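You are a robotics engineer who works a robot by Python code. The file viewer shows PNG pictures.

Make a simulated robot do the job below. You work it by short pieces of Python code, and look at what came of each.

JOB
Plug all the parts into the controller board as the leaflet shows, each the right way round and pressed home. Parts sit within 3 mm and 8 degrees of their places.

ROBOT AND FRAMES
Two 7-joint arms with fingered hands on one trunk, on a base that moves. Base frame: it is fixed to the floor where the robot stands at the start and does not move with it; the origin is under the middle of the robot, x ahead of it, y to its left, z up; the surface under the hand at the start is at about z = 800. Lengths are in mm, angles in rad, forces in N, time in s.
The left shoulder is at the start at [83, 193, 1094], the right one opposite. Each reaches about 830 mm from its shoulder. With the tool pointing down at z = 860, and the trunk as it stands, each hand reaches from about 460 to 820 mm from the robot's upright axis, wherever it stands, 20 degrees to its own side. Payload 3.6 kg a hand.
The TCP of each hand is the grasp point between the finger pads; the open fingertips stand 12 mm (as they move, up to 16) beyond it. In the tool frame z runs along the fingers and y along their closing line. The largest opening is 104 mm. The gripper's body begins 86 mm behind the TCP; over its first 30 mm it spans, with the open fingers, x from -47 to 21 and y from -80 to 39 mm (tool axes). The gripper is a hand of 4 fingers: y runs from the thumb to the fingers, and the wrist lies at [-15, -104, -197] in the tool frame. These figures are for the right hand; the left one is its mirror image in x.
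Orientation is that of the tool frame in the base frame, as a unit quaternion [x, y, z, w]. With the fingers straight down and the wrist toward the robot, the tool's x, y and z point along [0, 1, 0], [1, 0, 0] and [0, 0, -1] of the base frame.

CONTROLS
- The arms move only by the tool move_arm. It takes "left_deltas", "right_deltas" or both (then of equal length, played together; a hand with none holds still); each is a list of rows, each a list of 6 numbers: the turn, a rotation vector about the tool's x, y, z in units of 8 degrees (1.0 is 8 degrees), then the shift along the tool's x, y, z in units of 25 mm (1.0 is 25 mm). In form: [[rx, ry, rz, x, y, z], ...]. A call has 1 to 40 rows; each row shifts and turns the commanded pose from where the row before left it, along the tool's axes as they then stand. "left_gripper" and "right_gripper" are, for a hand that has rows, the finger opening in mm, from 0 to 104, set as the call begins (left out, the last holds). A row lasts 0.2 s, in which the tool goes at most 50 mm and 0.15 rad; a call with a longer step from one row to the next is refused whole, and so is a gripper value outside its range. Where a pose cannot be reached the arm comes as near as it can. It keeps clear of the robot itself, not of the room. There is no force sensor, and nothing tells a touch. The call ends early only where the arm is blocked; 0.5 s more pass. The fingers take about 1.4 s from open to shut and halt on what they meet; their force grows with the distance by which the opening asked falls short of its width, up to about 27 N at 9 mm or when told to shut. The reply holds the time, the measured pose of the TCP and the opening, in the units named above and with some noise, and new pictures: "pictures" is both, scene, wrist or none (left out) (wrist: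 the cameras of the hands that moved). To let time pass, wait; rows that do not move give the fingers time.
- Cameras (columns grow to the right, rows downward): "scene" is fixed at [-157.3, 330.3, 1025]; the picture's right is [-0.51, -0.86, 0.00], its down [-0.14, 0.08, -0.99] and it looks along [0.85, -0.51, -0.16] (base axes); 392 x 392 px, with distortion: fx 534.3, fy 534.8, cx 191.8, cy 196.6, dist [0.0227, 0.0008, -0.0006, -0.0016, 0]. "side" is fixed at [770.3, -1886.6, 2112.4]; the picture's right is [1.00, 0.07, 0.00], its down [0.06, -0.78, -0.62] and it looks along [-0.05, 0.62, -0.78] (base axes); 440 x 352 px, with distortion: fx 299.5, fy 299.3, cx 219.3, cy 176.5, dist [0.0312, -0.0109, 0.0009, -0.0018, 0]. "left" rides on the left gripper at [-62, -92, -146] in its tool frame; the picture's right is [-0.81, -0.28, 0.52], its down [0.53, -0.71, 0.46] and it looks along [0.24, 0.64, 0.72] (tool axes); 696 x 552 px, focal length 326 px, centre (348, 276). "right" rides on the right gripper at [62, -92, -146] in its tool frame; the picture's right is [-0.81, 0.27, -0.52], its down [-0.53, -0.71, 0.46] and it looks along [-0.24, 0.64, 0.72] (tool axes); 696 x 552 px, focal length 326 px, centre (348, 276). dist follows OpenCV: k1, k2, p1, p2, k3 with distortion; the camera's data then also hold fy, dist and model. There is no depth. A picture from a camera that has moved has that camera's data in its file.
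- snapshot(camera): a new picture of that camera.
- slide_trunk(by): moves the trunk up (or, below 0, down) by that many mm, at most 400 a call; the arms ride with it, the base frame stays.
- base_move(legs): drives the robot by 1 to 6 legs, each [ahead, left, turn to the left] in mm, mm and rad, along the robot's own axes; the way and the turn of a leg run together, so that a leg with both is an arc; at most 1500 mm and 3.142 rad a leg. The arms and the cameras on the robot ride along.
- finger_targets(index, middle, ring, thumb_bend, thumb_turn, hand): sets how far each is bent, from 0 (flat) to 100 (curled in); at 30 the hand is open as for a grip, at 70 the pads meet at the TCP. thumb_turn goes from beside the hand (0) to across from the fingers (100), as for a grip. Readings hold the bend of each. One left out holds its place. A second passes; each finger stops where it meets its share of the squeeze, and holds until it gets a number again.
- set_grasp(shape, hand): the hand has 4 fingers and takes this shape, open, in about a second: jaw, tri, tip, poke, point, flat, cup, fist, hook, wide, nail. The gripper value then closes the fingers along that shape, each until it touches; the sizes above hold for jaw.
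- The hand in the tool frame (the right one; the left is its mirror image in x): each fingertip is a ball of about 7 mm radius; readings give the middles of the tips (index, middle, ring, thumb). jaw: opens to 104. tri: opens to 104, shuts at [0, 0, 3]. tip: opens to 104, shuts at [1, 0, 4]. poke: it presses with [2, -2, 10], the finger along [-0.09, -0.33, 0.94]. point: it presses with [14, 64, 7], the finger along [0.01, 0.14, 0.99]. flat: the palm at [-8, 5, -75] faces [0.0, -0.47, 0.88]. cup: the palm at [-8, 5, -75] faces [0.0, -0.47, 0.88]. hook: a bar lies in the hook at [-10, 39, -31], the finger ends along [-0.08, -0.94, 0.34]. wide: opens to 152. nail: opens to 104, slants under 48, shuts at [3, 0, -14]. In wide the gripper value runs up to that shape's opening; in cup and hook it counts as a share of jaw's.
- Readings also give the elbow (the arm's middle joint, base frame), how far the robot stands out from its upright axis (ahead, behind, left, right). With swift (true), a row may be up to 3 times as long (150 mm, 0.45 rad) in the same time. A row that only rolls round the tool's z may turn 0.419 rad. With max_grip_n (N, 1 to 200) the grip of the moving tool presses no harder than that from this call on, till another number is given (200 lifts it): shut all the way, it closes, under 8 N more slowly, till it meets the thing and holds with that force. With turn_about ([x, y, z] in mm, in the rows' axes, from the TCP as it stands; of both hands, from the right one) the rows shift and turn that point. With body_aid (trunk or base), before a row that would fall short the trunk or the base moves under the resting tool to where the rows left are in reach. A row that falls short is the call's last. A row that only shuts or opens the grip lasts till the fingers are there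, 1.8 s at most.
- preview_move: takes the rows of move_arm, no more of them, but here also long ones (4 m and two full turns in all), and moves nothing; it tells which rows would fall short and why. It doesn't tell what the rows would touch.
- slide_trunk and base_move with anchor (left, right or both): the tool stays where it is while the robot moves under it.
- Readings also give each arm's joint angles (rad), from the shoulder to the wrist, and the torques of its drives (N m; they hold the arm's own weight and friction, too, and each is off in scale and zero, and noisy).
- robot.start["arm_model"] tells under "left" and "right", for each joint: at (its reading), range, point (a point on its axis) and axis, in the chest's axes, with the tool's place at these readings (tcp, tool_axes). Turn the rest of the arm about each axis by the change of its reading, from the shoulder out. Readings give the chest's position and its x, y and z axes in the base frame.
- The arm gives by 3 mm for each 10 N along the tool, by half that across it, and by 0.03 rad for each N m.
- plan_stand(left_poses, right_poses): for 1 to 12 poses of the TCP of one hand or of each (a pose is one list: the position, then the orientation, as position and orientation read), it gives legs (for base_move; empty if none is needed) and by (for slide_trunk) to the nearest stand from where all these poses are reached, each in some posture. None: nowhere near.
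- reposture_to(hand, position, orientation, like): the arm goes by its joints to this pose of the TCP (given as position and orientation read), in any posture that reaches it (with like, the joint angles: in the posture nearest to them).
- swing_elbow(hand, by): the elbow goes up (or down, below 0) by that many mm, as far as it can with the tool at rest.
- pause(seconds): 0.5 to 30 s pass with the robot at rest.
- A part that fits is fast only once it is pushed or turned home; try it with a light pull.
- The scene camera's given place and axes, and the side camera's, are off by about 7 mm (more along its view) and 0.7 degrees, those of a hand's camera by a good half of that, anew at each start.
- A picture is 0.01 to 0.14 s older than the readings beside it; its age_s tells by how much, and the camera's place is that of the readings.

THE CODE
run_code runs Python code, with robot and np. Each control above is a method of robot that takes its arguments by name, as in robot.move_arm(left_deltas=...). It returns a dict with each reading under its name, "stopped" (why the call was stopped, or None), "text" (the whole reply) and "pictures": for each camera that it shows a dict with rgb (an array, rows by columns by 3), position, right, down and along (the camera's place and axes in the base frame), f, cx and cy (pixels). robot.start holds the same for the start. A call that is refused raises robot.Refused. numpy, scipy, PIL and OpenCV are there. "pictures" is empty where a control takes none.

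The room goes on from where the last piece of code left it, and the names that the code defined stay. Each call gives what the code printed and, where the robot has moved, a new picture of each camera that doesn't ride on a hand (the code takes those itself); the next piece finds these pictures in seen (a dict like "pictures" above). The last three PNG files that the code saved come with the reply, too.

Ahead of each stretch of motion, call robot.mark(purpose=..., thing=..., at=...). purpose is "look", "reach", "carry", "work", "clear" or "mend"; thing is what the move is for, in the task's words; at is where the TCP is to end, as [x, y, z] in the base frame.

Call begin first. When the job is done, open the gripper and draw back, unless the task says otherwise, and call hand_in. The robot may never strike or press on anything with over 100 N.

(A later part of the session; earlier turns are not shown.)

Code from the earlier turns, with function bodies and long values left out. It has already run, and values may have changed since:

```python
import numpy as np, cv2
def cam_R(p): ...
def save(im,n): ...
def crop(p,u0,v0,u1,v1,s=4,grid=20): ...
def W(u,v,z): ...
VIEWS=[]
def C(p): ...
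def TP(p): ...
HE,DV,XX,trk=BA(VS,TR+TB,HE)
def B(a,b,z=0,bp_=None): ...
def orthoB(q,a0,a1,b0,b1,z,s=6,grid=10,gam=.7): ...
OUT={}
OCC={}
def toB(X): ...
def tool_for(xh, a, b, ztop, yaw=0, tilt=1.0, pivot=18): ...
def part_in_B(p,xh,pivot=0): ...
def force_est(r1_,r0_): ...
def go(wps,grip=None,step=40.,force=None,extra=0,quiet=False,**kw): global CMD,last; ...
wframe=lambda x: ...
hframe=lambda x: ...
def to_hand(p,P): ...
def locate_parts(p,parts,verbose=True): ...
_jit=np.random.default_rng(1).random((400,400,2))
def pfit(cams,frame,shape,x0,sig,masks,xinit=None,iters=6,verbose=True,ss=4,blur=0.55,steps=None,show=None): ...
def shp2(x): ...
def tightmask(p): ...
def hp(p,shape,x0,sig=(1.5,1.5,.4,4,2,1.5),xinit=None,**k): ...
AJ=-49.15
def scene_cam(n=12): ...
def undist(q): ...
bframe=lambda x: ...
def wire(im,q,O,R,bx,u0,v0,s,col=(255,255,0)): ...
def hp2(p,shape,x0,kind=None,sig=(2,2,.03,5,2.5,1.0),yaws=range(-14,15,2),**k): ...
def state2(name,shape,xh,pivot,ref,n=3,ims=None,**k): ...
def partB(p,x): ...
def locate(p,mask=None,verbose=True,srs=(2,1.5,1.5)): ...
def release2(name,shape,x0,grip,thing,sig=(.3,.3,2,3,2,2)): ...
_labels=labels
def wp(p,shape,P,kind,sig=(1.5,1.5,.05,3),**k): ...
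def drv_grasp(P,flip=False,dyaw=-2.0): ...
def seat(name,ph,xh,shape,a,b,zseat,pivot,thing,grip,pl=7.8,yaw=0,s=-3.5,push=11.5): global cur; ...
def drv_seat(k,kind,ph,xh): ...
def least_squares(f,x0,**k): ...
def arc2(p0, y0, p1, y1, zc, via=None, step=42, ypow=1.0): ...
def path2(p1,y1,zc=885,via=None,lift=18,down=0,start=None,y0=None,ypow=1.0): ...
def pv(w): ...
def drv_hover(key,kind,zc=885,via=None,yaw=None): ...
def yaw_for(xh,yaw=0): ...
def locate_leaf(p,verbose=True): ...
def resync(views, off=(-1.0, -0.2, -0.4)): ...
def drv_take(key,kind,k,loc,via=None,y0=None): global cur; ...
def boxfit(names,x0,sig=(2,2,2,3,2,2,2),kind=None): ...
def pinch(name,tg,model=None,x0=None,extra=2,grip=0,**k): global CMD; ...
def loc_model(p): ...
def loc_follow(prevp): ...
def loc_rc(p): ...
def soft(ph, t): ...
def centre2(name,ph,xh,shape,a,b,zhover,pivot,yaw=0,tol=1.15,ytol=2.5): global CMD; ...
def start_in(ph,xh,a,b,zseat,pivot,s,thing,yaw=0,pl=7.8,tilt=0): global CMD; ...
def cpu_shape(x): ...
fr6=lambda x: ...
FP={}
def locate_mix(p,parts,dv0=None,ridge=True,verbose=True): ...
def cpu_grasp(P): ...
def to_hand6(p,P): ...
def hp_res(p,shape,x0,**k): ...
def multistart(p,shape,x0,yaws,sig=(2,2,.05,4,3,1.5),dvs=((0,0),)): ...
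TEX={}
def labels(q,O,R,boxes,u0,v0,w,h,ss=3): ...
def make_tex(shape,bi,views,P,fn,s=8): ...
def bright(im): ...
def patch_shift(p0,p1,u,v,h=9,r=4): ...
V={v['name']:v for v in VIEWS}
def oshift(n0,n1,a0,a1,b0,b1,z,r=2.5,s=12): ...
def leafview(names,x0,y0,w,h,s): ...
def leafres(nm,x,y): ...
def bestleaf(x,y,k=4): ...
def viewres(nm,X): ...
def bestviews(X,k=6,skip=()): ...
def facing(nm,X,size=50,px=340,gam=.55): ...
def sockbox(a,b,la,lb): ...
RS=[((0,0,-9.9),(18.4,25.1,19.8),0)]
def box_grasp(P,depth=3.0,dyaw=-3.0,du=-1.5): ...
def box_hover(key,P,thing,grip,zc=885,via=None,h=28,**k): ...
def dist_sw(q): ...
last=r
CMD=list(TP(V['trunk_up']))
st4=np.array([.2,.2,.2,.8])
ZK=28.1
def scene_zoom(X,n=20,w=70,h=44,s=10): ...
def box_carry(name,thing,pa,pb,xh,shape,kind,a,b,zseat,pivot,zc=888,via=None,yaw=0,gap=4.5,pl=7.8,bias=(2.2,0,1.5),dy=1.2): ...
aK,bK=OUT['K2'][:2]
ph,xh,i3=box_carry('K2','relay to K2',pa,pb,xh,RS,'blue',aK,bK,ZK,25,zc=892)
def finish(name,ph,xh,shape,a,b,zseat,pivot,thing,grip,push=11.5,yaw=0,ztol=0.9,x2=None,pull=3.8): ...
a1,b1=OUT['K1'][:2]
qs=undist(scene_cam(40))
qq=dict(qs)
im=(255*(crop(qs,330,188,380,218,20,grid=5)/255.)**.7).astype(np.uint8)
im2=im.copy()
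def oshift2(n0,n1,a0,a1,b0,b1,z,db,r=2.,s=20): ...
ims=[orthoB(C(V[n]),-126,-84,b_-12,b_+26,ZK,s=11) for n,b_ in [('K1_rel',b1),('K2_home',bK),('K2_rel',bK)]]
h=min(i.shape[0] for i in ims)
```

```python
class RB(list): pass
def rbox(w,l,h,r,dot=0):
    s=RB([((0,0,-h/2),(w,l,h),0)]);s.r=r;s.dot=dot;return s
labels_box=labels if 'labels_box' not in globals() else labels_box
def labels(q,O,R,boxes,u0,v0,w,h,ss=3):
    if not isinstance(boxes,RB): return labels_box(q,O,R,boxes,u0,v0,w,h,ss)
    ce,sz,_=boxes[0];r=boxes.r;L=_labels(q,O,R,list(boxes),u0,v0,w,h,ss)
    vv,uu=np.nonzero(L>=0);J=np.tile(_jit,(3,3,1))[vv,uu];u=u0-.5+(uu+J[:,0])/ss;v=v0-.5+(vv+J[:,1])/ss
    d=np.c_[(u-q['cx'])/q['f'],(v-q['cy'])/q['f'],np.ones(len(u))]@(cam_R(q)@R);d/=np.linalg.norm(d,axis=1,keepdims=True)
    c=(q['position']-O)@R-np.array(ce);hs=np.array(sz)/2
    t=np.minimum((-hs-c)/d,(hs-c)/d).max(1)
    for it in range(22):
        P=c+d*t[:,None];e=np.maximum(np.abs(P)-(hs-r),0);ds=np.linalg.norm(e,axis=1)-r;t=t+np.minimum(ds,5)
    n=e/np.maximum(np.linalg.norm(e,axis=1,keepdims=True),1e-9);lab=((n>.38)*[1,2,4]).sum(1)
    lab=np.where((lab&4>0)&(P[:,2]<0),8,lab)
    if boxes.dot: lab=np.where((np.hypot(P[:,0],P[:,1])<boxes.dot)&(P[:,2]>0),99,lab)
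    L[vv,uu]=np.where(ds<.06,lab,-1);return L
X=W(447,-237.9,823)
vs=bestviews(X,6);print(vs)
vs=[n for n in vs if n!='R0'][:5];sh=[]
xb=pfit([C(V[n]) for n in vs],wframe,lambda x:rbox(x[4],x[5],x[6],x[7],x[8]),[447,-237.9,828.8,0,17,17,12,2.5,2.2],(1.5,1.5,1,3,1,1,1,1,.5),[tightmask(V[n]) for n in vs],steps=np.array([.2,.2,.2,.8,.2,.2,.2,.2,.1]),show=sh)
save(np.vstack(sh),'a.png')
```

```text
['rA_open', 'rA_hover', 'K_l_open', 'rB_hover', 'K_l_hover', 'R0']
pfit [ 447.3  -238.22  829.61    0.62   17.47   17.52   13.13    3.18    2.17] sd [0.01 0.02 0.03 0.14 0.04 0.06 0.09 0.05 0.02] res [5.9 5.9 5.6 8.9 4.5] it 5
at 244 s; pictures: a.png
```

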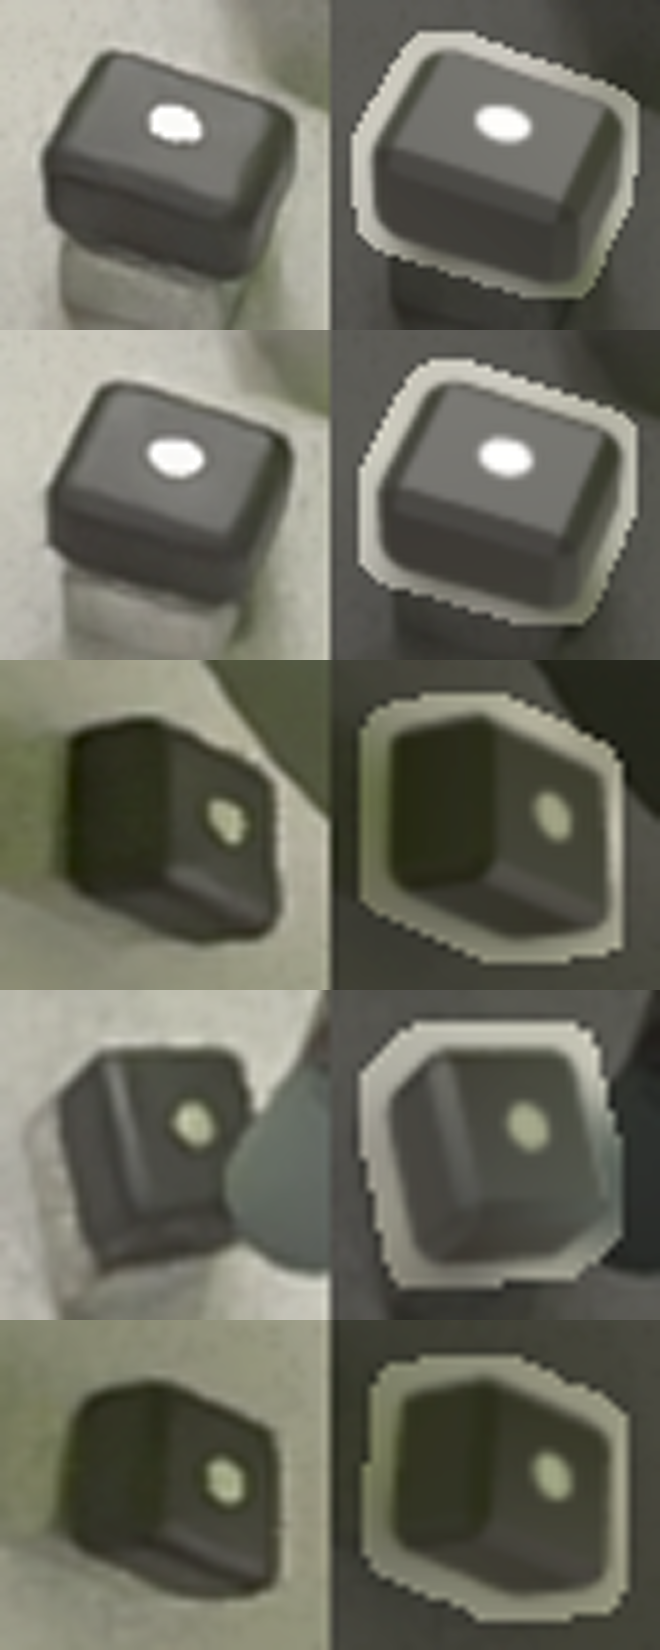

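```python
ZS=rbox(17.5,17.5,13.1,3.2,2.17);ZP=np.r_[xb[:3],0.3];ZZ=20.8
resync([V['K2_rel']])
p=box_hover('buz',ZP,'buzzer',30,zc=886,depth=3.0)
locate_leaf(p);sh=[]
xz=pfit([C(p)],wframe,lambda x:ZS,ZP,(1.5,1.5,.05,3),[tightmask(p)],show=sh,steps=st4)
save(sh[0],'a.png');save(p['rgb'],'b.png')
```

```text
t 247.4 T [ 451.4 -239.6  855.7] yaw -2.9 m-c [ 2.6 -0.9  1.1] w 29.7 elbow [ 363. -514. 1169.] stopped None
leaf buz_hover dv [-0.17  0.12  0.66 -0.05  0.05  0.09] n 70 med 0.03 TCP [ 450.98 -238.37  857.01] -cmd [2.2  0.42 2.4 ]
pfit [ 446.91 -238.38  829.6     0.48] sd [0.04 0.04 0.05 0.34] res [4.6] it 3
at 247 s; pictures: scene, side, a.png, b.png
```

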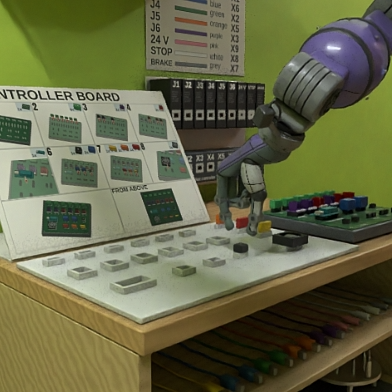

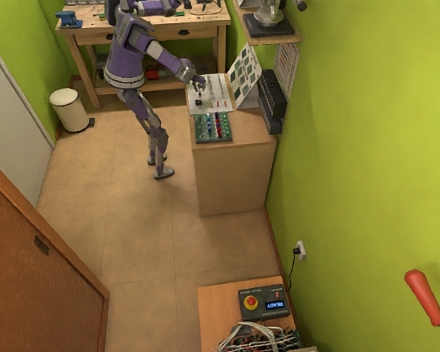

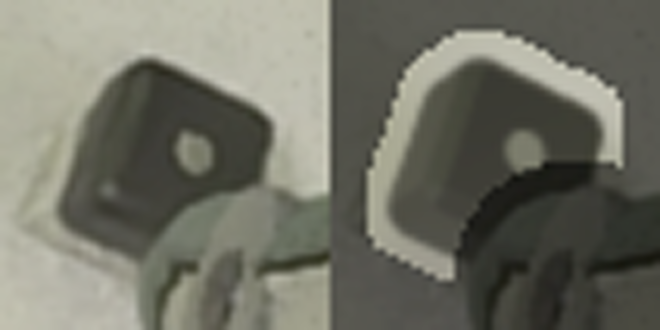

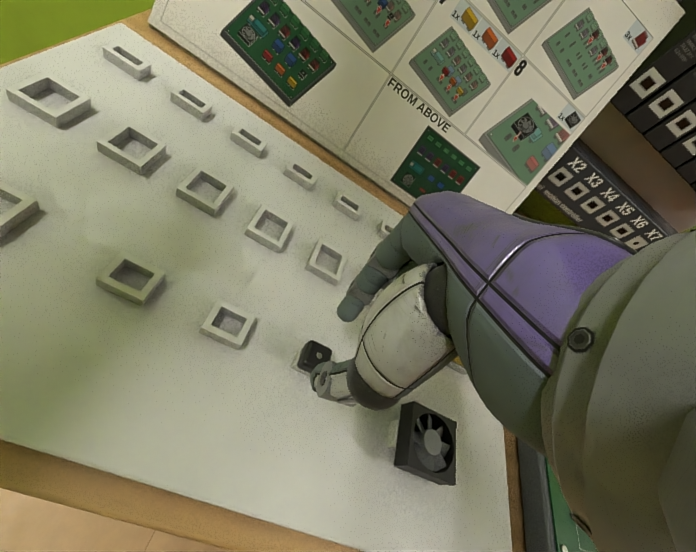

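```python
def box_take(key,P,shape,grip,depth=3.0,loc=None,**k):
    pa,pb=pinch(key,box_grasp(P,depth=depth,**k),grip=grip);V[pa['name']]=pa;V[pb['name']]=pb
    (loc or locate_leaf)(pa)
    xa=pfit([C(pa)],wframe,lambda x:shape,P,(1.5,1.5,.05,3),[tightmask(pa)],steps=st4)
    x0=to_hand(pa,xa);print('expected',x0.round(2))
    xh,i2=multistart(pb,shape,x0,(x0[3]-5,x0[3],x0[3]+5),sig=(2,2,.03,5,2.5,1.0));print(last['right_gripper_width'],last['right_fingertips'])
    return pa,pb,x0,xh,np.vstack([i2,np.hstack([crop(pa,290,295,372.5,377.5,4),crop(pb,290,295,372.5,377.5,4)])])
pa,pb,x0,xh,i2=box_take('buz',xz,ZS,5,depth=3.2)
save(i2,'a.png')
```

```text
t 249.7 T [ 447.9 -239.9  825.7] yaw -2.3 m-c [-0.5 -1.  -0.7] w 13.6 elbow [ 358. -511. 1151.] stopped None
leaf buz_open dv [-0.99 -0.25  0.72  0.03  0.04  0.01] n 43 med 0.05 TCP [ 447.94 -239.25  825.5 ] -cmd [-0.44 -0.3  -0.9 ]
pfit [ 446.87 -238.56  829.59   -0.77] sd [0.04 0.03 0.05 0.27] res [3.8] it 5
expected [-1.1   0.65  4.1   1.56  0.    0.  ]
3.1 [-0.37  0.3   4.1   0.99  0.43 -0.33]
3.1 [-0.36  0.29  4.1   0.98  0.4  -0.28]
3.0 [-0.34  0.28  4.1   1.21  0.45 -0.51]
13.6 [[0.2, 14.5, 3.2], [-8.2, -4.2, -54.2], [-25.4, -5.8, -62.7], [0.1, -12.6, 2.1]]
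at 250 s; pictures: scene, side, a.png
```

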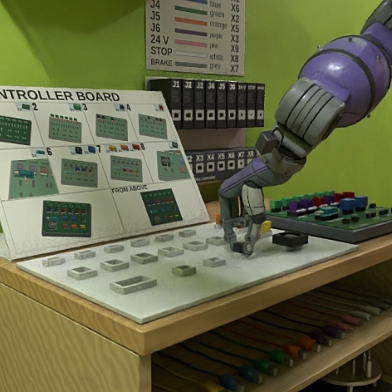

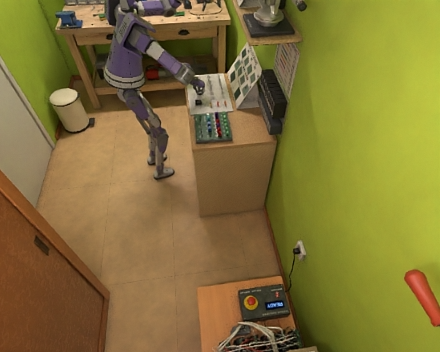

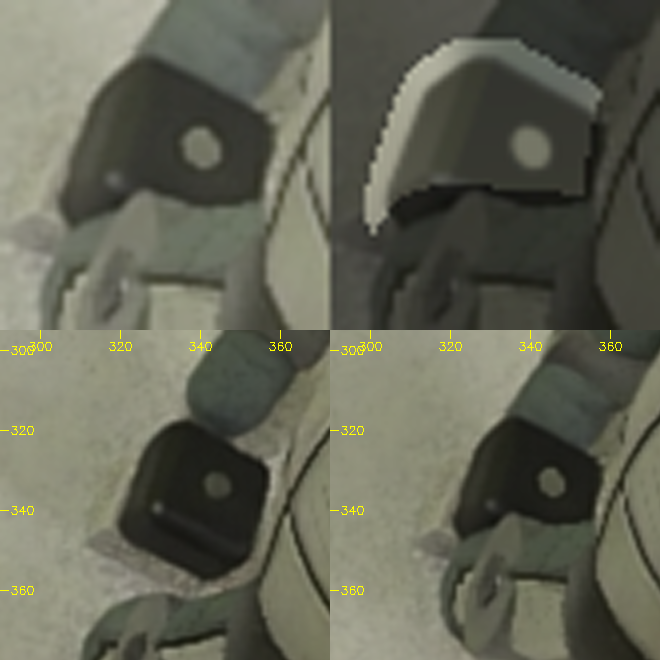

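```python
aZ,bZ=OUT['BUZ'][:2]
tg=tool_for(xh,aZ,bZ,ZZ+7.8+4.5,0,0,18)
w=path2(tg[0],yaw_for(xh),890,None,lift=18,down=10)
Pw=np.array([toB(a[0]) for a in w]);print(Pw.round().tolist())
assert all(z-17>36 for a,b,z in Pw if -172<b<-60)
ph,xh,i3=box_carry('BUZ','buzzer to BUZZER',pa,pb,xh,ZS,None,aZ,bZ,ZZ,18,zc=890,bias=(0,0,0),dy=.5,gap=5)
save(np.vstack([i3,(255*(crop(ph,230,270,395,420,4)/255.)**.7).astype(np.uint8)]),'a.png');save(scene_zoom(B(aZ,bZ,20)),'b.png')
```

```text
[[-137.0, 248.0, 19.0], [-136.0, 247.0, 31.0], [-135.0, 223.0, 47.0], [-132.0, 182.0, 56.0], [-128.0, 140.0, 60.0], [-125.0, 99.0, 62.0], [-122.0, 57.0, 64.0], [-119.0, 15.0, 64.0], [-116.0, -27.0, 64.0], [-113.0, -69.0, 63.0], [-110.0, -110.0, 61.0], [-106.0, -152.0, 57.0], [-104.0, -180.0, 49.0], [-104.0, -185.0, 39.0], [-104.0, -185.0, 29.0]]
t 253.2 T [ 471.7 -671.7  855.9] yaw -2.3 m-c [0.8 1.4 0.7] w 13.8 elbow [ 192. -648. 1281.] stopped None
loc BUZ_hover dv [-1.36 -0.37 -1.12 -0.02 -0.12  0.13] n 424 / 456 med 0.10 TCP_B [-102.74 -184.5    29.06] rot [-0.1   0.03  0.79]
3.2 [-0.42  0.3   4.1   1.86  0.5  -0.38]
3.2 [-0.41  0.31  4.1   1.87  0.39 -0.31]
3.1 [-0.47  0.29  4.1   1.43  0.8   0.12]
(array([-103.21284413, -183.93585863,   15.15831504]), array([0.837092  , 0.00398493, 0.64267747]))
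at 253 s; pictures: scene, side, a.png, b.png
```

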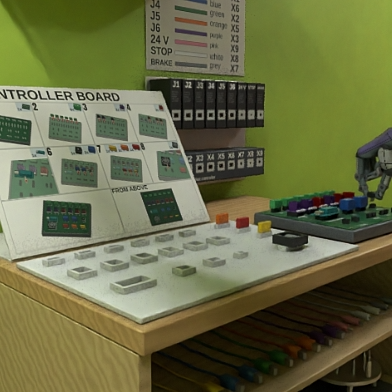

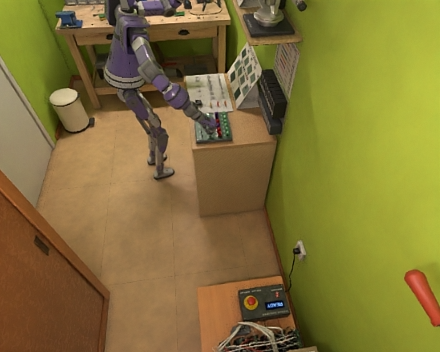

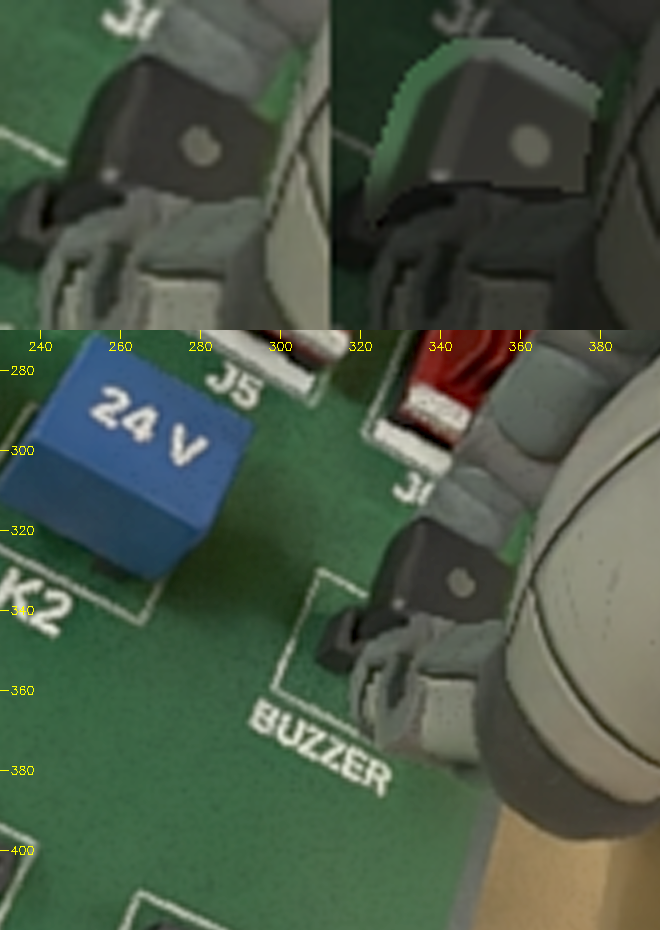

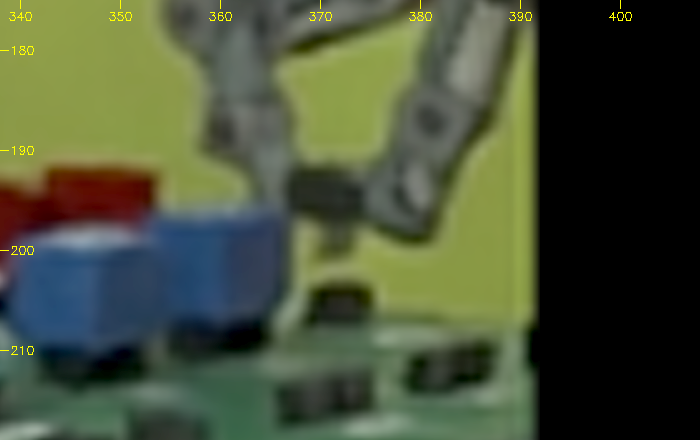

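```python
ims=[]
for n in ['J6_home','J5_home','K2_hover','J6_hover']:
    im=orthoB(C(V[n]),-116,-92,-197,-173,8,s=14,grid=0).copy()
    c=(int((-173-bZ)*14),int((-92-aZ)*14));cv2.drawMarker(im,c,(255,0,255),cv2.MARKER_CROSS,120,1);ims.append(im)
save(np.hstack(ims),'a.png')
ims=[]
for k in ['F1','F2','F3','FAN']:
    a_,b_=OUT[k][:2];row=[]
    for n in ['cpu_rel','K1_rel','K2_rel','BUZ_hover']:
        im=orthoB(C(V[n]),a_-9,a_+9,b_-20,b_+20,8,s=9,grid=0).copy();cv2.drawMarker(im,(180,81),(255,0,255),cv2.MARKER_CROSS,30,1)
        for s_ in(-1,1):cv2.drawMarker(im,(180+s_*int((15 if k=='FAN' else 7)*9),81),(0,255,255),cv2.MARKER_CROSS,6,1)
        row.append(im[:160,:358])
    ims.append(np.hstack(row))
save(np.vstack(ims),'b.png')
```

```text
at 253 s; pictures: a.png, b.png
```

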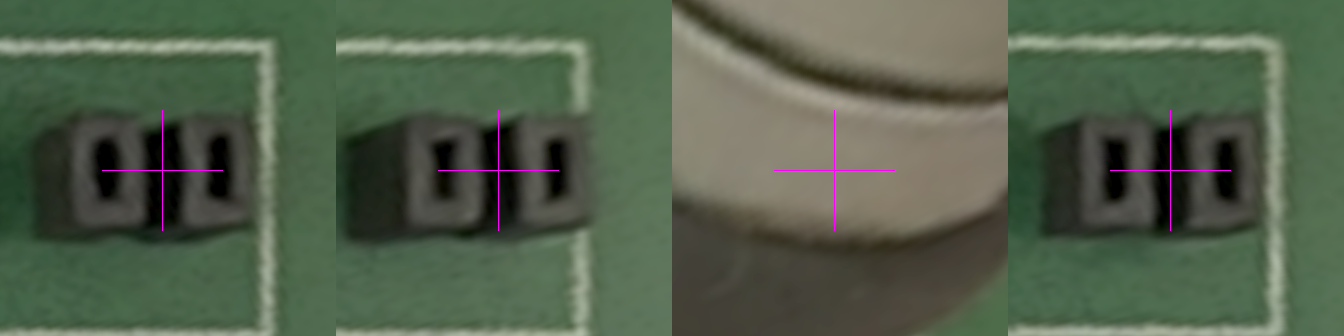

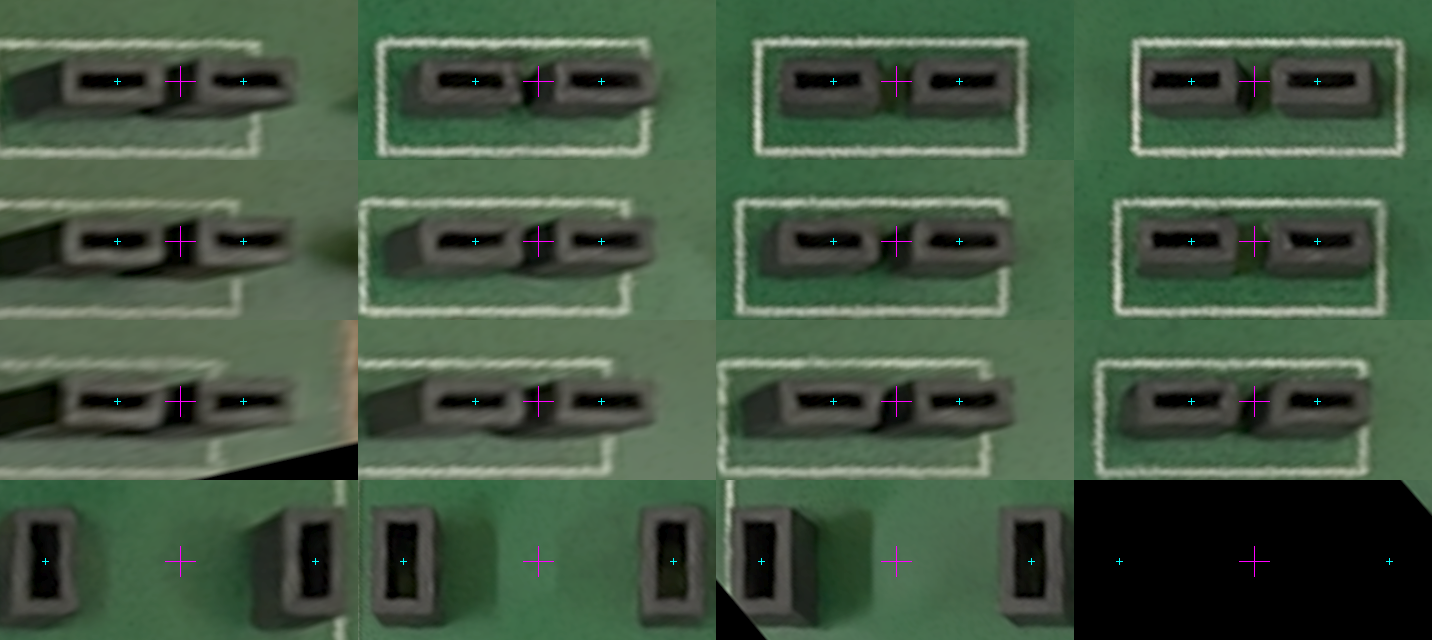

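```python
start_in(ph,xh,aZ,bZ,ZZ,18,-2.0,'buzzer in BUZZER',0,7.8)
ims=[];p,x2=state2('BUZ_a',ZS,xh,18,ph,n=4,ims=ims);V[p['name']]=p
print(part_in_B(p,x2,0));save(ims[0],'a.png');save(scene_zoom(B(aZ,bZ,20)),'b.png')
```

```text
BUZ_a TCP [-103.03 -184.9    16.35] cmd [-103.36 -184.95   14.7 ] tip [-103.58 -184.89    2.45] rot [-0.5  1.7  0.6] inhand [-0.   0.2  4.1  2.1 -0.5  1.8] F [-10.3  -1.9  23.3]
(array([-103.05795426, -184.73639753,   20.44461793]), array([-0.47736189,  1.66634515,  0.64406404]))
at 255 s; pictures: scene, side, a.png, b.png
```

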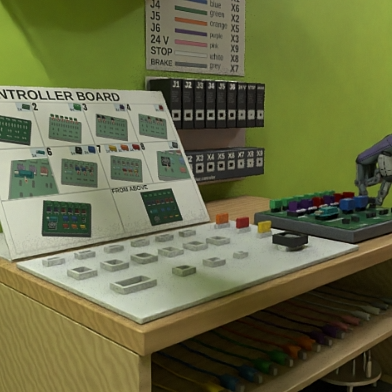

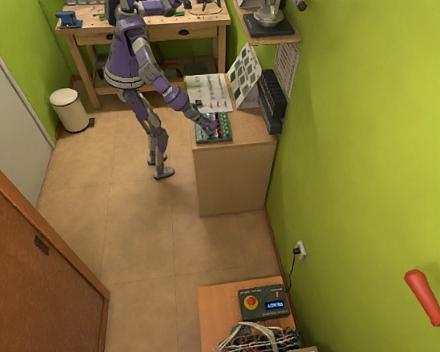

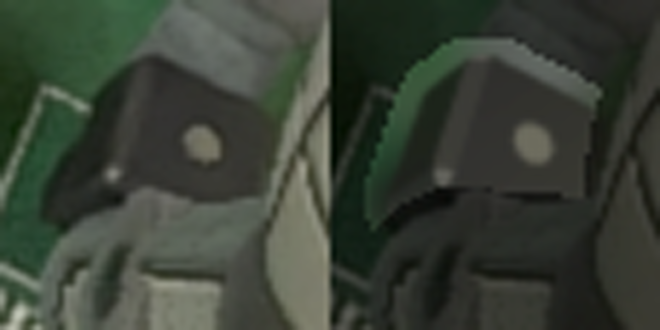

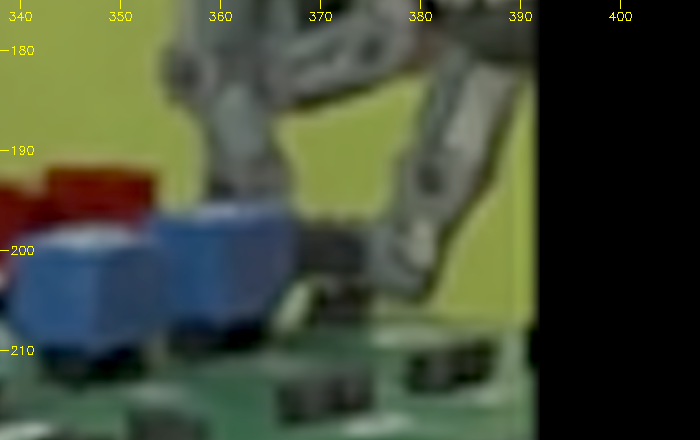

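```python
x,im=finish('BUZ',ph,xh,ZS,aZ,bZ,ZZ,18,'buzzer in BUZZER',30,push=8.5,x2=x2,pull=3.6)
OCC['Z']=[aZ,bZ,17.5,17.5,7,21]
save(im,'a.png');save(scene_zoom(B(aZ,bZ,20)),'b.png')
for n in ['BUZ_a','BUZ_home','BUZ_pull','BUZ_rel']:
    print(n,oshift('BUZ_home',n,aZ-3.5,aZ+5,bZ-4,bZ+4,ZZ,s=16),end=' ')
    pfit([C(V[n])],bframe,lambda x:ZS,[aZ,bZ,ZZ,0,0,0],(.3,.3,2,3,2,2),[tightmask(V[n])])
pfit([C(V[n]) for n in ['K2_rel','BUZ_rel']],bframe,lambda x:RS,[aK,bK,ZK,0,0,0],(1,1,2,3,2,2),[tightmask(V[n]) for n in ['K2_rel','BUZ_rel']])
```

```text
BUZ_home TCP [-102.89 -185.15   14.14] cmd [-103.36 -184.95    8.2 ] tip [-103.08 -185.07    0.24] rot [ 0.9  0.5 -0.8] inhand [ 0.  -0.2  4.1  0.7  0.9  0.9] F [-11.   -0.1  28.3]
BUZ_pull TCP [-103.2  -184.96   15.69] cmd [-103.13 -185.05   17.74] tip [-104.11 -184.53    1.79] rot [0.6 1.2 0.6] inhand [-0.5  0.2  4.1  1.8  0.5  1.3] F [-5.6 -0.4  7.9]
moved in pull da 0.06 db -0.00 cc 0.95
pfit [-104.09 -184.4    20.62    1.31   -0.79    1.01] sd [0.13 0.09 0.2  0.36 0.44 0.56] res [2.9] it 5
BUZ_a da 1.19 db -0.12 cc 0.96 pfit [-103.79 -184.42   21.35    1.09   -0.49    0.96] sd [0.14 0.09 0.21 0.53 0.57 0.71] res [2.7] it 5
BUZ_home da -0.00 db -0.00 cc 1.00 pfit [-104.33 -184.48   20.5    -0.93    0.59    1.32] sd [0.12 0.09 0.18 0.39 0.5  0.5 ] res [2.5] it 5
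BUZ_pull da 0.06 db 0.12 cc 0.96 pfit [-104.02 -184.61   20.15    0.33    0.62    1.34] sd [0.13 0.1  0.23 0.54 0.61 0.77] res [3.] it 5
BUZ_rel da -0.06 db 0.06 cc 0.96 pfit [-104.09 -184.4    20.62    1.31   -0.79    1.01] sd [0.13 0.09 0.2  0.36 0.44 0.56] res [2.9] it 5
pfit [-104.12 -136.6    28.61    0.66    1.04    0.17] sd [0.03 0.02 0.05 0.14 0.16 0.18] res [5.  4.7] it 5
at 259 s; pictures: scene, side, a.png, b.png
```

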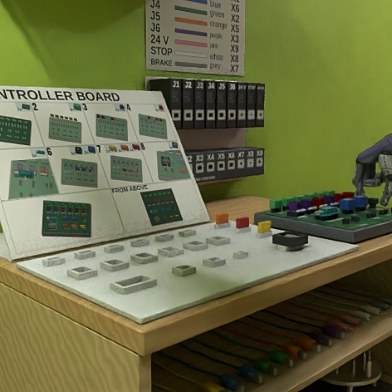

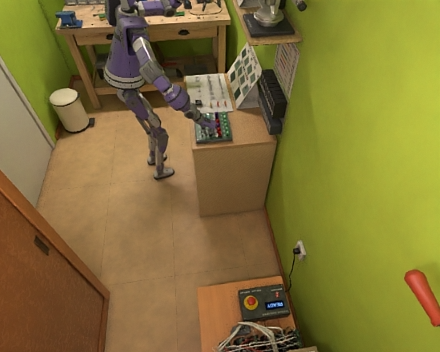

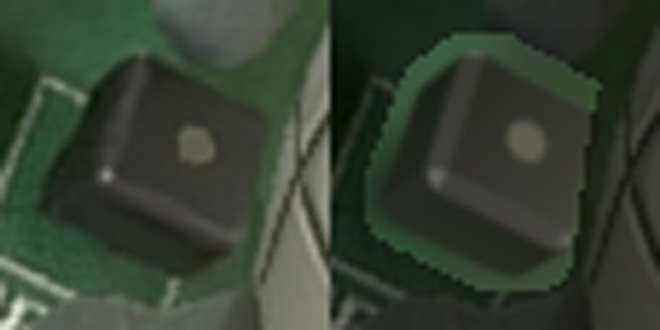

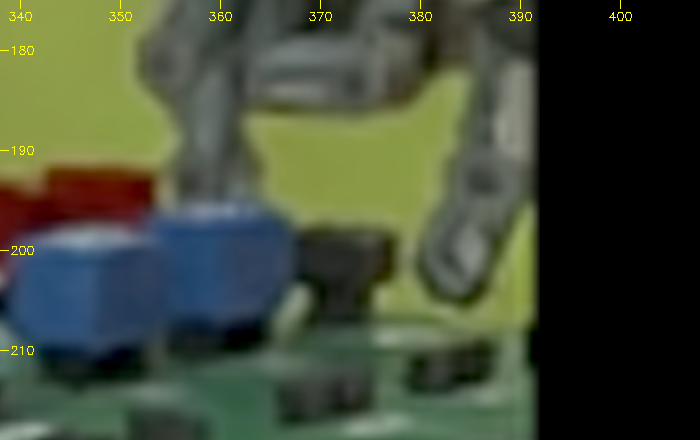

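```python
V.update({v['name']:v for v in VIEWS})
ref=None
for v in VIEWS:
    n=v['name']
    if n[0] in 'MJ' or n[:2] in('K1','K2','BU') or n.startswith('cpu_'):
        if n not in DV: continue
        tp=toB(TP(v)[0]);c=toB(v['cmd'][0])
        if 'hover' in n or '_c' in n or 'over' in n: ref=v
        if tp[2]<45 and ref is not None: print('%-10s z %.1f cmd %.1f d %.1f  F'%(n,tp[2],c[2],c[2]-tp[2]),force_est(v['r'],ref['r']),'w',v['r']['right_gripper_width'])
```

```text
M1_hover   z 29.9 cmd 29.7 d -0.2  F [0. 0. 0.] w 6.9
M1_in      z 26.7 cmd 22.7 d -4.0  F [2.  0.2 4.6] w 6.9
M1_in2     z 25.1 cmd 19.7 d -5.4  F [0.2 0.6 9.3] w 7.3
M1_in3     z 20.8 cmd 14.7 d -6.1  F [ 0.7  0.3 10.6] w 7.3
M1_in4     z 20.0 cmd 10.7 d -9.3  F [-0.7 -0.1 17.4] w 7.3
M1_pull    z 21.6 cmd 22.2 d 0.6  F [ 4.7 -0.4 -5.1] w 7.1
M1_open    z 23.4 cmd 22.2 d -1.2  F [ 1.   0.1 -1.5] w 24.5
M2_hover   z 31.2 cmd 30.5 d -0.7  F [0. 0. 0.] w 6.7
M2_-2.5    z 22.4 cmd 17.9 d -4.4  F [-2.4 -0.1  9.3] w 6.7
M2_home    z 19.6 cmd 8.9 d -10.7  F [-3.8 -0.5 20.4] w 7.2
M2_pull    z 21.1 cmd 21.8 d 0.8  F [ 0.6 -0.1 -1.5] w 7.1
M2_rel     z 21.4 cmd 21.8 d 0.4  F [ 0.4 -0.3 -0.3] w 25.6
M3_hover   z 32.9 cmd 32.0 d -0.9  F [0. 0. 0.] w 6.5
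M3_-2.5    z 22.9 cmd 19.0 d -3.9  F [-1.2  0.8  9.9] w 6.8
M3_home    z 20.1 cmd 10.0 d -10.2  F [-5.   0.6 23.5] w 6.8
M3_pull    z 21.9 cmd 23.1 d 1.1  F [ 1.4  0.4 -1.7] w 6.8
M3_rel     z 23.3 cmd 23.1 d -0.2  F [ 0.1 -0.1  0.8] w 24.4
M4_hover   z 30.5 cmd 31.4 d 0.9  F [0. 0. 0.] w 5.6
M4_-2.5    z 26.0 cmd 18.4 d -7.7  F [-2.1  1.8 14. ] w 5.9
M4_b       z 25.0 cmd 17.9 d -7.1  F [ 1.2  1.7 12.2] w 6.4
M4_c       z 20.4 cmd 12.9 d -7.5  F [0. 0. 0.] w 6.7
M4_home    z 19.7 cmd 7.9 d -11.8  F [-2.  -0.   7.8] w 7.4
M4_pull    z 21.1 cmd 22.0 d 0.9  F [  5.8  -1.1 -18.4] w 6.7
M4_rel     z 22.3 cmd 22.0 d -0.3  F [  1.5  -1.4 -15.5] w 28.8
M5_hover   z 31.9 cmd 32.2 d 0.3  F [0. 0. 0.] w 9.7
M5_c0      z 30.4 cmd 31.4 d 1.1  F [0. 0. 0.] w 9.7
M5_-4.5    z 23.2 cmd 17.1 d -6.0  F [-1.5 -0.3  9.5] w 9.7
M5_home    z 20.2 cmd 9.1 d -11.0  F [-2.7 -1.5 19.1] w 9.9
M5_pull    z 21.7 cmd 23.2 d 1.5  F [-0.  -0.9 -2.3] w 9.8
M5_rel     z 23.9 cmd 23.2 d -0.6  F [ 0.4 -0.2  0. ] w 26.2
M6_hover   z 33.1 cmd 32.1 d -1.0  F [0. 0. 0.] w 6.3
M6_c0      z 30.8 cmd 31.3 d 0.5  F [0. 0. 0.] w 6.3
M6_-4.5    z 21.0 cmd 17.0 d -4.0  F [ 0.1 -0.   9.8] w 6.2
M6_home    z 19.2 cmd 9.0 d -10.2  F [-3.3 -0.3 22.6] w 6.3
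M6_pull    z 20.8 cmd 23.1 d 2.3  F [ 3.1 -0.7 -3.9] w 6.3
M6_rel     z 22.5 cmd 23.1 d 0.6  F [ 1.1 -0.  -0.3] w 23.5
J1_hover   z 36.6 cmd 33.9 d -2.7  F [0. 0. 0.] w 12.9
J1_hover2  z 32.4 cmd 32.6 d 0.2  F [0. 0. 0.] w 12.9
J1_a       z 27.1 cmd 21.3 d -5.8  F [-2.9 -0.5 14. ] w 13.3
J1_b       z 23.4 cmd 16.3 d -7.1  F [-3.7 -0.3 16.3] w 13.4
J1_home    z 23.1 cmd 11.8 d -11.3  F [-7.8 -0.  28.6] w 13.7
J1_pull    z 23.9 cmd 25.7 d 1.8  F [ 0.1  0.2 -3.1] w 13.5
J1_rel     z 25.5 cmd 25.7 d 0.2  F [-1.8 -0.8  2.8] w 31.5
J2_hover   z 34.8 cmd 34.6 d -0.2  F [0. 0. 0.] w 9.6
J2_a       z 23.4 cmd 19.3 d -4.1  F [-3.4  0.  12.2] w 10.7
J2_home    z 23.4 cmd 11.3 d -12.2  F [-6.  -0.2 28.8] w 11.2
J2_pull    z 23.6 cmd 26.2 d 2.7  F [-0.9 -0.8 -3.5] w 10.5
J2_rel     z 25.5 cmd 26.2 d 0.7  F [ 0.7 -0.  -0.2] w 30.4
J4_hover   z 36.2 cmd 35.2 d -1.0  F [0. 0. 0.] w 12.6
J4_c0      z 33.2 cmd 33.0 d -0.2  F [0. 0. 0.] w 12.6
J4_c1      z 33.7 cmd 33.0 d -0.6  F [0. 0. 0.] w 12.7
J4_a       z 24.5 cmd 19.9 d -4.6  F [-4.2  0.5 12.3] w 13.1
J4_home    z 22.9 cmd 11.9 d -11.0  F [-8.  -0.6 25.7] w 13.4
J4_pull    z 23.5 cmd 25.7 d 2.2  F [ 2.9  1.6 -5.5] w 13.2
J4_rel     z 25.3 cmd 25.7 d 0.4  F [-0.6  0.1  0.5] w 31.5
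J3_hover   z 35.7 cmd 34.4 d -1.2  F [0. 0. 0.] w 14.0
J3_c0      z 33.1 cmd 32.2 d -0.9  F [0. 0. 0.] w 13.9
J3_c1      z 31.6 cmd 32.2 d 0.6  F [0. 0. 0.] w 13.9
J3_a       z 24.2 cmd 19.1 d -5.1  F [-3.9 -1.2 11.3] w 13.8
J3_home    z 21.9 cmd 11.1 d -10.7  F [-4.2 -2.2 22.6] w 15.1
J3_pull    z 23.0 cmd 24.7 d 1.7  F [ 1.  -0.4 -7.3] w 14.1
J3_rel     z 25.2 cmd 24.7 d -0.5  F [ 1.3  0.1 -1.3] w 31.4
J5_hover   z 35.9 cmd 36.0 d 0.1  F [0. 0. 0.] w 12.2
J5_c0      z 33.8 cmd 33.8 d 0.0  F [0. 0. 0.] w 12.2
J5_c1      z 33.6 cmd 33.8 d 0.2  F [0. 0. 0.] w 12.2
J5_a       z 26.6 cmd 20.7 d -5.9  F [-4.8 -0.  14.1] w 12.4
J5_home    z 22.7 cmd 12.7 d -10.0  F [-5.6 -1.3 20.6] w 12.4
J5_pull    z 24.2 cmd 25.5 d 1.3  F [-2.5 -0.5 -3.8] w 12.7
J5_rel     z 26.4 cmd 25.5 d -0.9  F [-0.6  0.1  1.4] w 28.7
J6_hover   z 32.9 cmd 35.3 d 2.4  F [0. 0. 0.] w 13.7
J6_c0      z 33.1 cmd 33.1 d 0.0  F [0. 0. 0.] w 13.7
J6_a       z 26.7 cmd 20.0 d -6.7  F [-3.9 -0.9 14. ] w 13.8
J6_home    z 21.9 cmd 12.0 d -9.9  F [-5.6 -0.1 21.8] w 14.2
J6_pull    z 23.3 cmd 24.7 d 1.4  F [-1.5 -0.7 -4.7] w 13.6
J6_rel     z 25.0 cmd 24.7 d -0.3  F [ 1.   0.1 -1.1] w 28.0
cpu_hover  z 30.6 cmd 30.0 d -0.7  F [0. 0. 0.] w 26.5
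cpu_open   z 1.8 cmd 2.0 d 0.2  F [-0.5  0.3 -0.8] w 26.5
cpu_over   z 30.3 cmd 32.0 d 1.7  F [0. 0. 0.] w 12.2
cpu_over2  z 30.2 cmd 32.0 d 1.9  F [0. 0. 0.] w 12.2
cpu_c0     z 29.7 cmd 29.5 d -0.2  F [0. 0. 0.] w 12.2
cpu_a      z 22.7 cmd 17.0 d -5.7  F [-2.1 -3.1 13.7] w 12.5
cpu_home   z 20.2 cmd 8.4 d -11.8  F [-5.8 -3.2 26.5] w 12.9
cpu_pull   z 21.6 cmd 23.1 d 1.5  F [-2.6  0.8 -1.7] w 11.6
cpu_rel    z 23.2 cmd 23.1 d -0.1  F [-1.3 -1.2  1.2] w 28.0
K1_hover   z 38.9 cmd 36.7 d -2.2  F [0. 0. 0.] w 14.0
K1_c0      z 33.9 cmd 34.1 d 0.2  F [0. 0. 0.] w 14.4
K1_c1      z 33.8 cmd 34.1 d 0.3  F [0. 0. 0.] w 14.3
K1_a       z 24.1 cmd 21.0 d -3.1  F [-4.3  0.4 14.1] w 14.4
K1_home    z 21.9 cmd 13.0 d -8.9  F [-4.8  1.2 29.7] w 15.5
K1_pull    z 23.8 cmd 24.7 d 0.9  F [-2.3  0.1  3.1] w 14.4
K1_rel     z 24.0 cmd 24.7 d 0.7  F [-0.4  0.1  0.5] w 33.5
K2_hover   z 35.7 cmd 37.8 d 2.1  F [0. 0. 0.] w 14.9
K2_c0      z 34.5 cmd 35.1 d 0.6  F [0. 0. 0.] w 14.9
K2_a       z 26.2 cmd 22.0 d -4.2  F [-4.8 -0.2 17.4] w 15.3
K2_home    z 23.3 cmd 15.0 d -8.2  F [-9.3  0.5 35.7] w 15.5
K2_pull    z 25.7 cmd 27.1 d 1.4  F [-3.5 -0.5 -1.2] w 14.3
K2_rel     z 27.8 cmd 27.1 d -0.8  F [-3.1 -0.3  5.3] w 34.3
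BUZ_hover  z 29.1 cmd 29.5 d 0.4  F [0. 0. 0.] w 13.8
BUZ_a      z 16.3 cmd 14.7 d -1.6  F [-10.3  -1.9  23.3] w 13.8
BUZ_home   z 14.1 cmd 8.2 d -5.9  F [-11.   -0.1  28.3] w 14.0
BUZ_pull   z 15.7 cmd 17.7 d 2.0  F [-5.6 -0.4  7.9] w 13.6
BUZ_rel    z 17.5 cmd 17.7 d 0.2  F [-6.4  1.3  8.5] w 32.9
at 259 s; pictures: none, as the robot has not moved
```

```python
ims=[];FX={}
for k in ('Fr','Fo','Fy'):
    X=W(*FP[k][:3])-[0,0,8];vs=[n for n in bestviews(X,6)][:5];print(k,vs);sh=[]
    FX[k]=pfit([C(V[n]) for n in vs],wframe,lambda x:rbox(x[4],x[5],x[6],x[7]),np.r_[FP[k][:3],0,8.5,26.3,17,1.2],(1.5,1.5,1,3,1,1,1,.7),[tightmask(V[n]) for n in vs],steps=np.array([.2,.2,.2,.8,.2,.2,.2,.2]),show=sh)
    ims.append(np.hstack([cv2.resize(s_,(460,230)) for s_ in sh[:3]]))
save(np.vstack(ims),'a.png')
```

```text
Fr ['cpu_open', 'M1_in4', 'rA_open', 'cpu_hover', 'rA_hover']
pfit [ 557.69 -367.38  834.66    0.53    8.99   26.68   17.08    1.37] sd [0.01 0.02 0.04 0.06 0.03 0.04 0.08 0.04] res [ 4.9 10.1  6.4  6.6  7.6] it 5
Fo ['cpu_hover', 'M2_home', 'rA_open', 'M1_in4', 'rA_hover']
pfit [ 607.49 -367.01  835.13    0.23    8.66   26.72   18.35    1.45] sd [0.02 0.02 0.03 0.06 0.03 0.04 0.05 0.04] res [5.3 6.3 3.9 6.5 4.4] it 5
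Fy ['rA_open', 'rA_hover', 'J1_hover', 'cpu_open', 'cpu_home']
pfit [ 507.53 -368.01  833.99    0.72    8.87   26.86   17.71    1.41] sd [0.02 0.03 0.04 0.1  0.04 0.05 0.07 0.04] res [13.  12.4  9.2  6.   8.5] it 5
at 259 s; pictures: a.png
```

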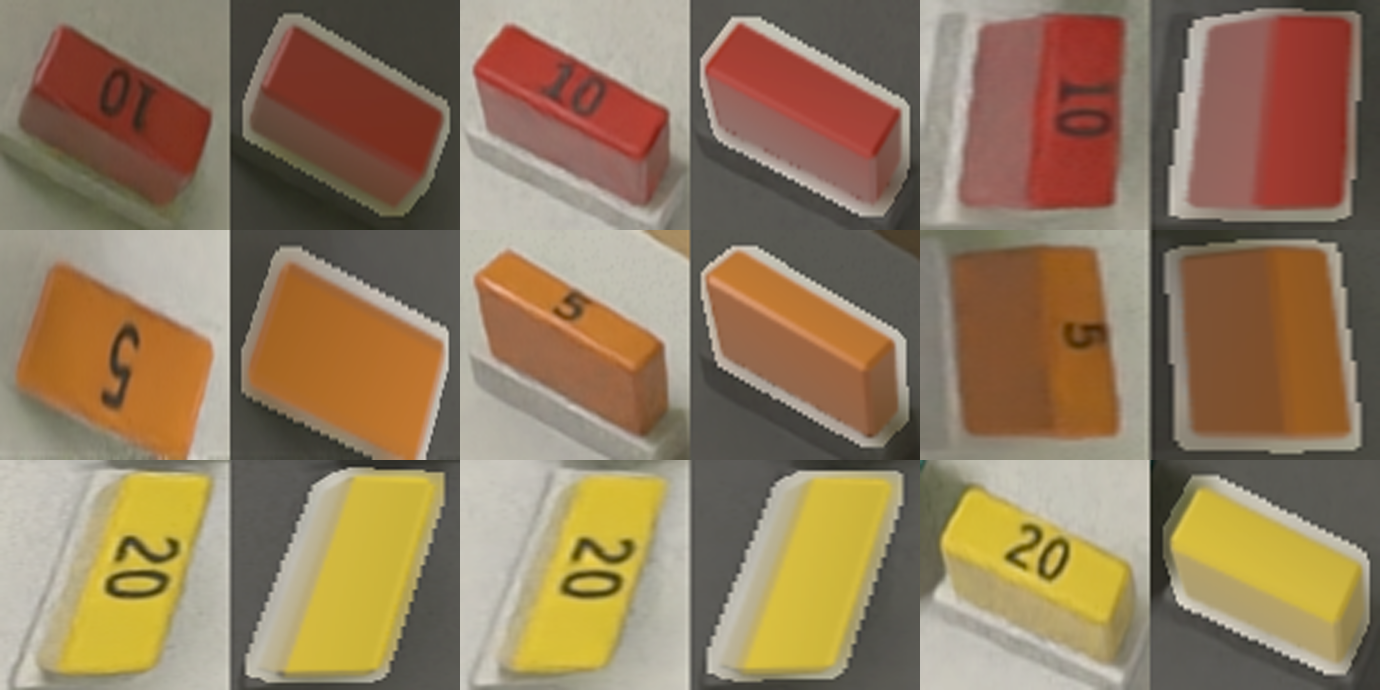

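```python
def labels(q,O,R,boxes,u0,v0,w,h,ss=3):
    if not isinstance(boxes,RB): return labels_box(q,O,R,boxes,u0,v0,w,h,ss)
    ce,sz,_=boxes[0];r=boxes.r;L=_labels(q,O,R,list(boxes),u0,v0,w,h,ss)
    vv,uu=np.nonzero(L>=0);J=np.tile(_jit,(3,3,1))[vv,uu];u=u0-.5+(uu+J[:,0])/ss;v=v0-.5+(vv+J[:,1])/ss
    d=np.c_[(u-q['cx'])/q['f'],(v-q['cy'])/q['f'],np.ones(len(u))]@(cam_R(q)@R);d/=np.linalg.norm(d,axis=1,keepdims=True)
    c=(q['position']-O)@R-np.array(ce);hs=np.array(sz)/2
    t=np.minimum((-hs-c)/d,(hs-c)/d).max(1)
    for it in range(22):
        P=c+d*t[:,None];e=np.maximum(np.abs(P)-(hs-r),0);ds=np.linalg.norm(e,axis=1)-r;t=t+np.minimum(ds,5)
    n=e/np.maximum(np.linalg.norm(e,axis=1,keepdims=True),1e-9)
    if r>2:
        lab=((n>.38)*[1,2,4]).sum(1);lab=np.where((lab&4>0)&(P[:,2]<0),8,lab)
    else:
        n[P[:,2]<0,2]=0;lab=np.argmax(n,1)
    if boxes.dot: lab=np.where((np.hypot(P[:,0],P[:,1])<boxes.dot)&(P[:,2]>0),99,lab)
    if id(boxes) in TEX:
        _,M_,s=TEX[id(boxes)];i=np.clip(((hs[0]-P[:,0])*s).astype(int),0,M_.shape[0]-1);j=np.clip(((hs[1]-P[:,1])*s).astype(int),0,M_.shape[1]-1)
        lab=np.where(M_[i,j]&(P[:,2]>hs[2]-.3),99,lab)
    L[vv,uu]=np.where(ds<.06,lab,-1);return L
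FSh={k:rbox(8.8,26.7,17.6,1.4) for k in FX};ZF=25.6;ims=[]
def numtex(im):
    g=im[...,0];m=np.zeros(g.shape,bool);m[10:-10,55:-55]=True
    return (g<0.5*(np.median(g)+np.percentile(g[m],2)))&m
for k,n in (('Fr','cpu_open'),('Fo','cpu_hover'),('Fy','rA_open')):
    x=pfit([C(V[n])],wframe,lambda x:FSh[k],np.r_[FX[k][:2],834.6,0.4],(1.5,1.5,.05,3),[tightmask(V[n])],steps=st4)
    ims.append(make_tex(FSh[k],0,[C(V[n])],x,numtex));FP[k]=np.r_[FX[k][:2],834.6,0.4]
save(cv2.resize(np.vstack(ims),None,fx=2,fy=2),'b.png')
resync([V['BUZ_rel']])
p=box_hover('Fr',FP['Fr'],'red 10 A fuse',22,zc=890,depth=3.2)
locate_leaf(p);sh=[]
xf=pfit([C(p)],wframe,lambda x:FSh['Fr'],FP['Fr'],(1.5,1.5,.05,3),[tightmask(p)],show=sh,steps=st4)
save(np.vstack([sh[0],crop(p,230,270,395,420,4)]),'a.png')
```

```text
pfit [ 557.53 -367.58  834.61    0.71] sd [0.03 0.06 0.05 0.14] res [5.7] it 2
pfit [ 607.64 -367.25  834.6     0.31] sd [0.02 0.05 0.05 0.09] res [5.4] it 2
pfit [ 508.01 -367.5   834.61    0.45] sd [0.03 0.06 0.05 0.19] res [11.] it 5
t 262.3 T [ 559.3 -369.7  859.2] yaw -2.3 m-c [ 0.2 -1.7 -0.2] w 20.9 elbow [ 254. -573. 1123.] stopped None
leaf Fr_hover dv [ 0.52 -0.24  0.42  0.01  0.04  0.06] n 31 med 0.04 TCP [ 558.26 -367.6   859.64] -cmd [-0.91  0.35  0.24]
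pfit [ 557.33 -367.17  834.62    0.54] sd [0.04 0.06 0.05 0.26] res [7.1] it 3
at 262 s; pictures: scene, side, b.png, a.png
```

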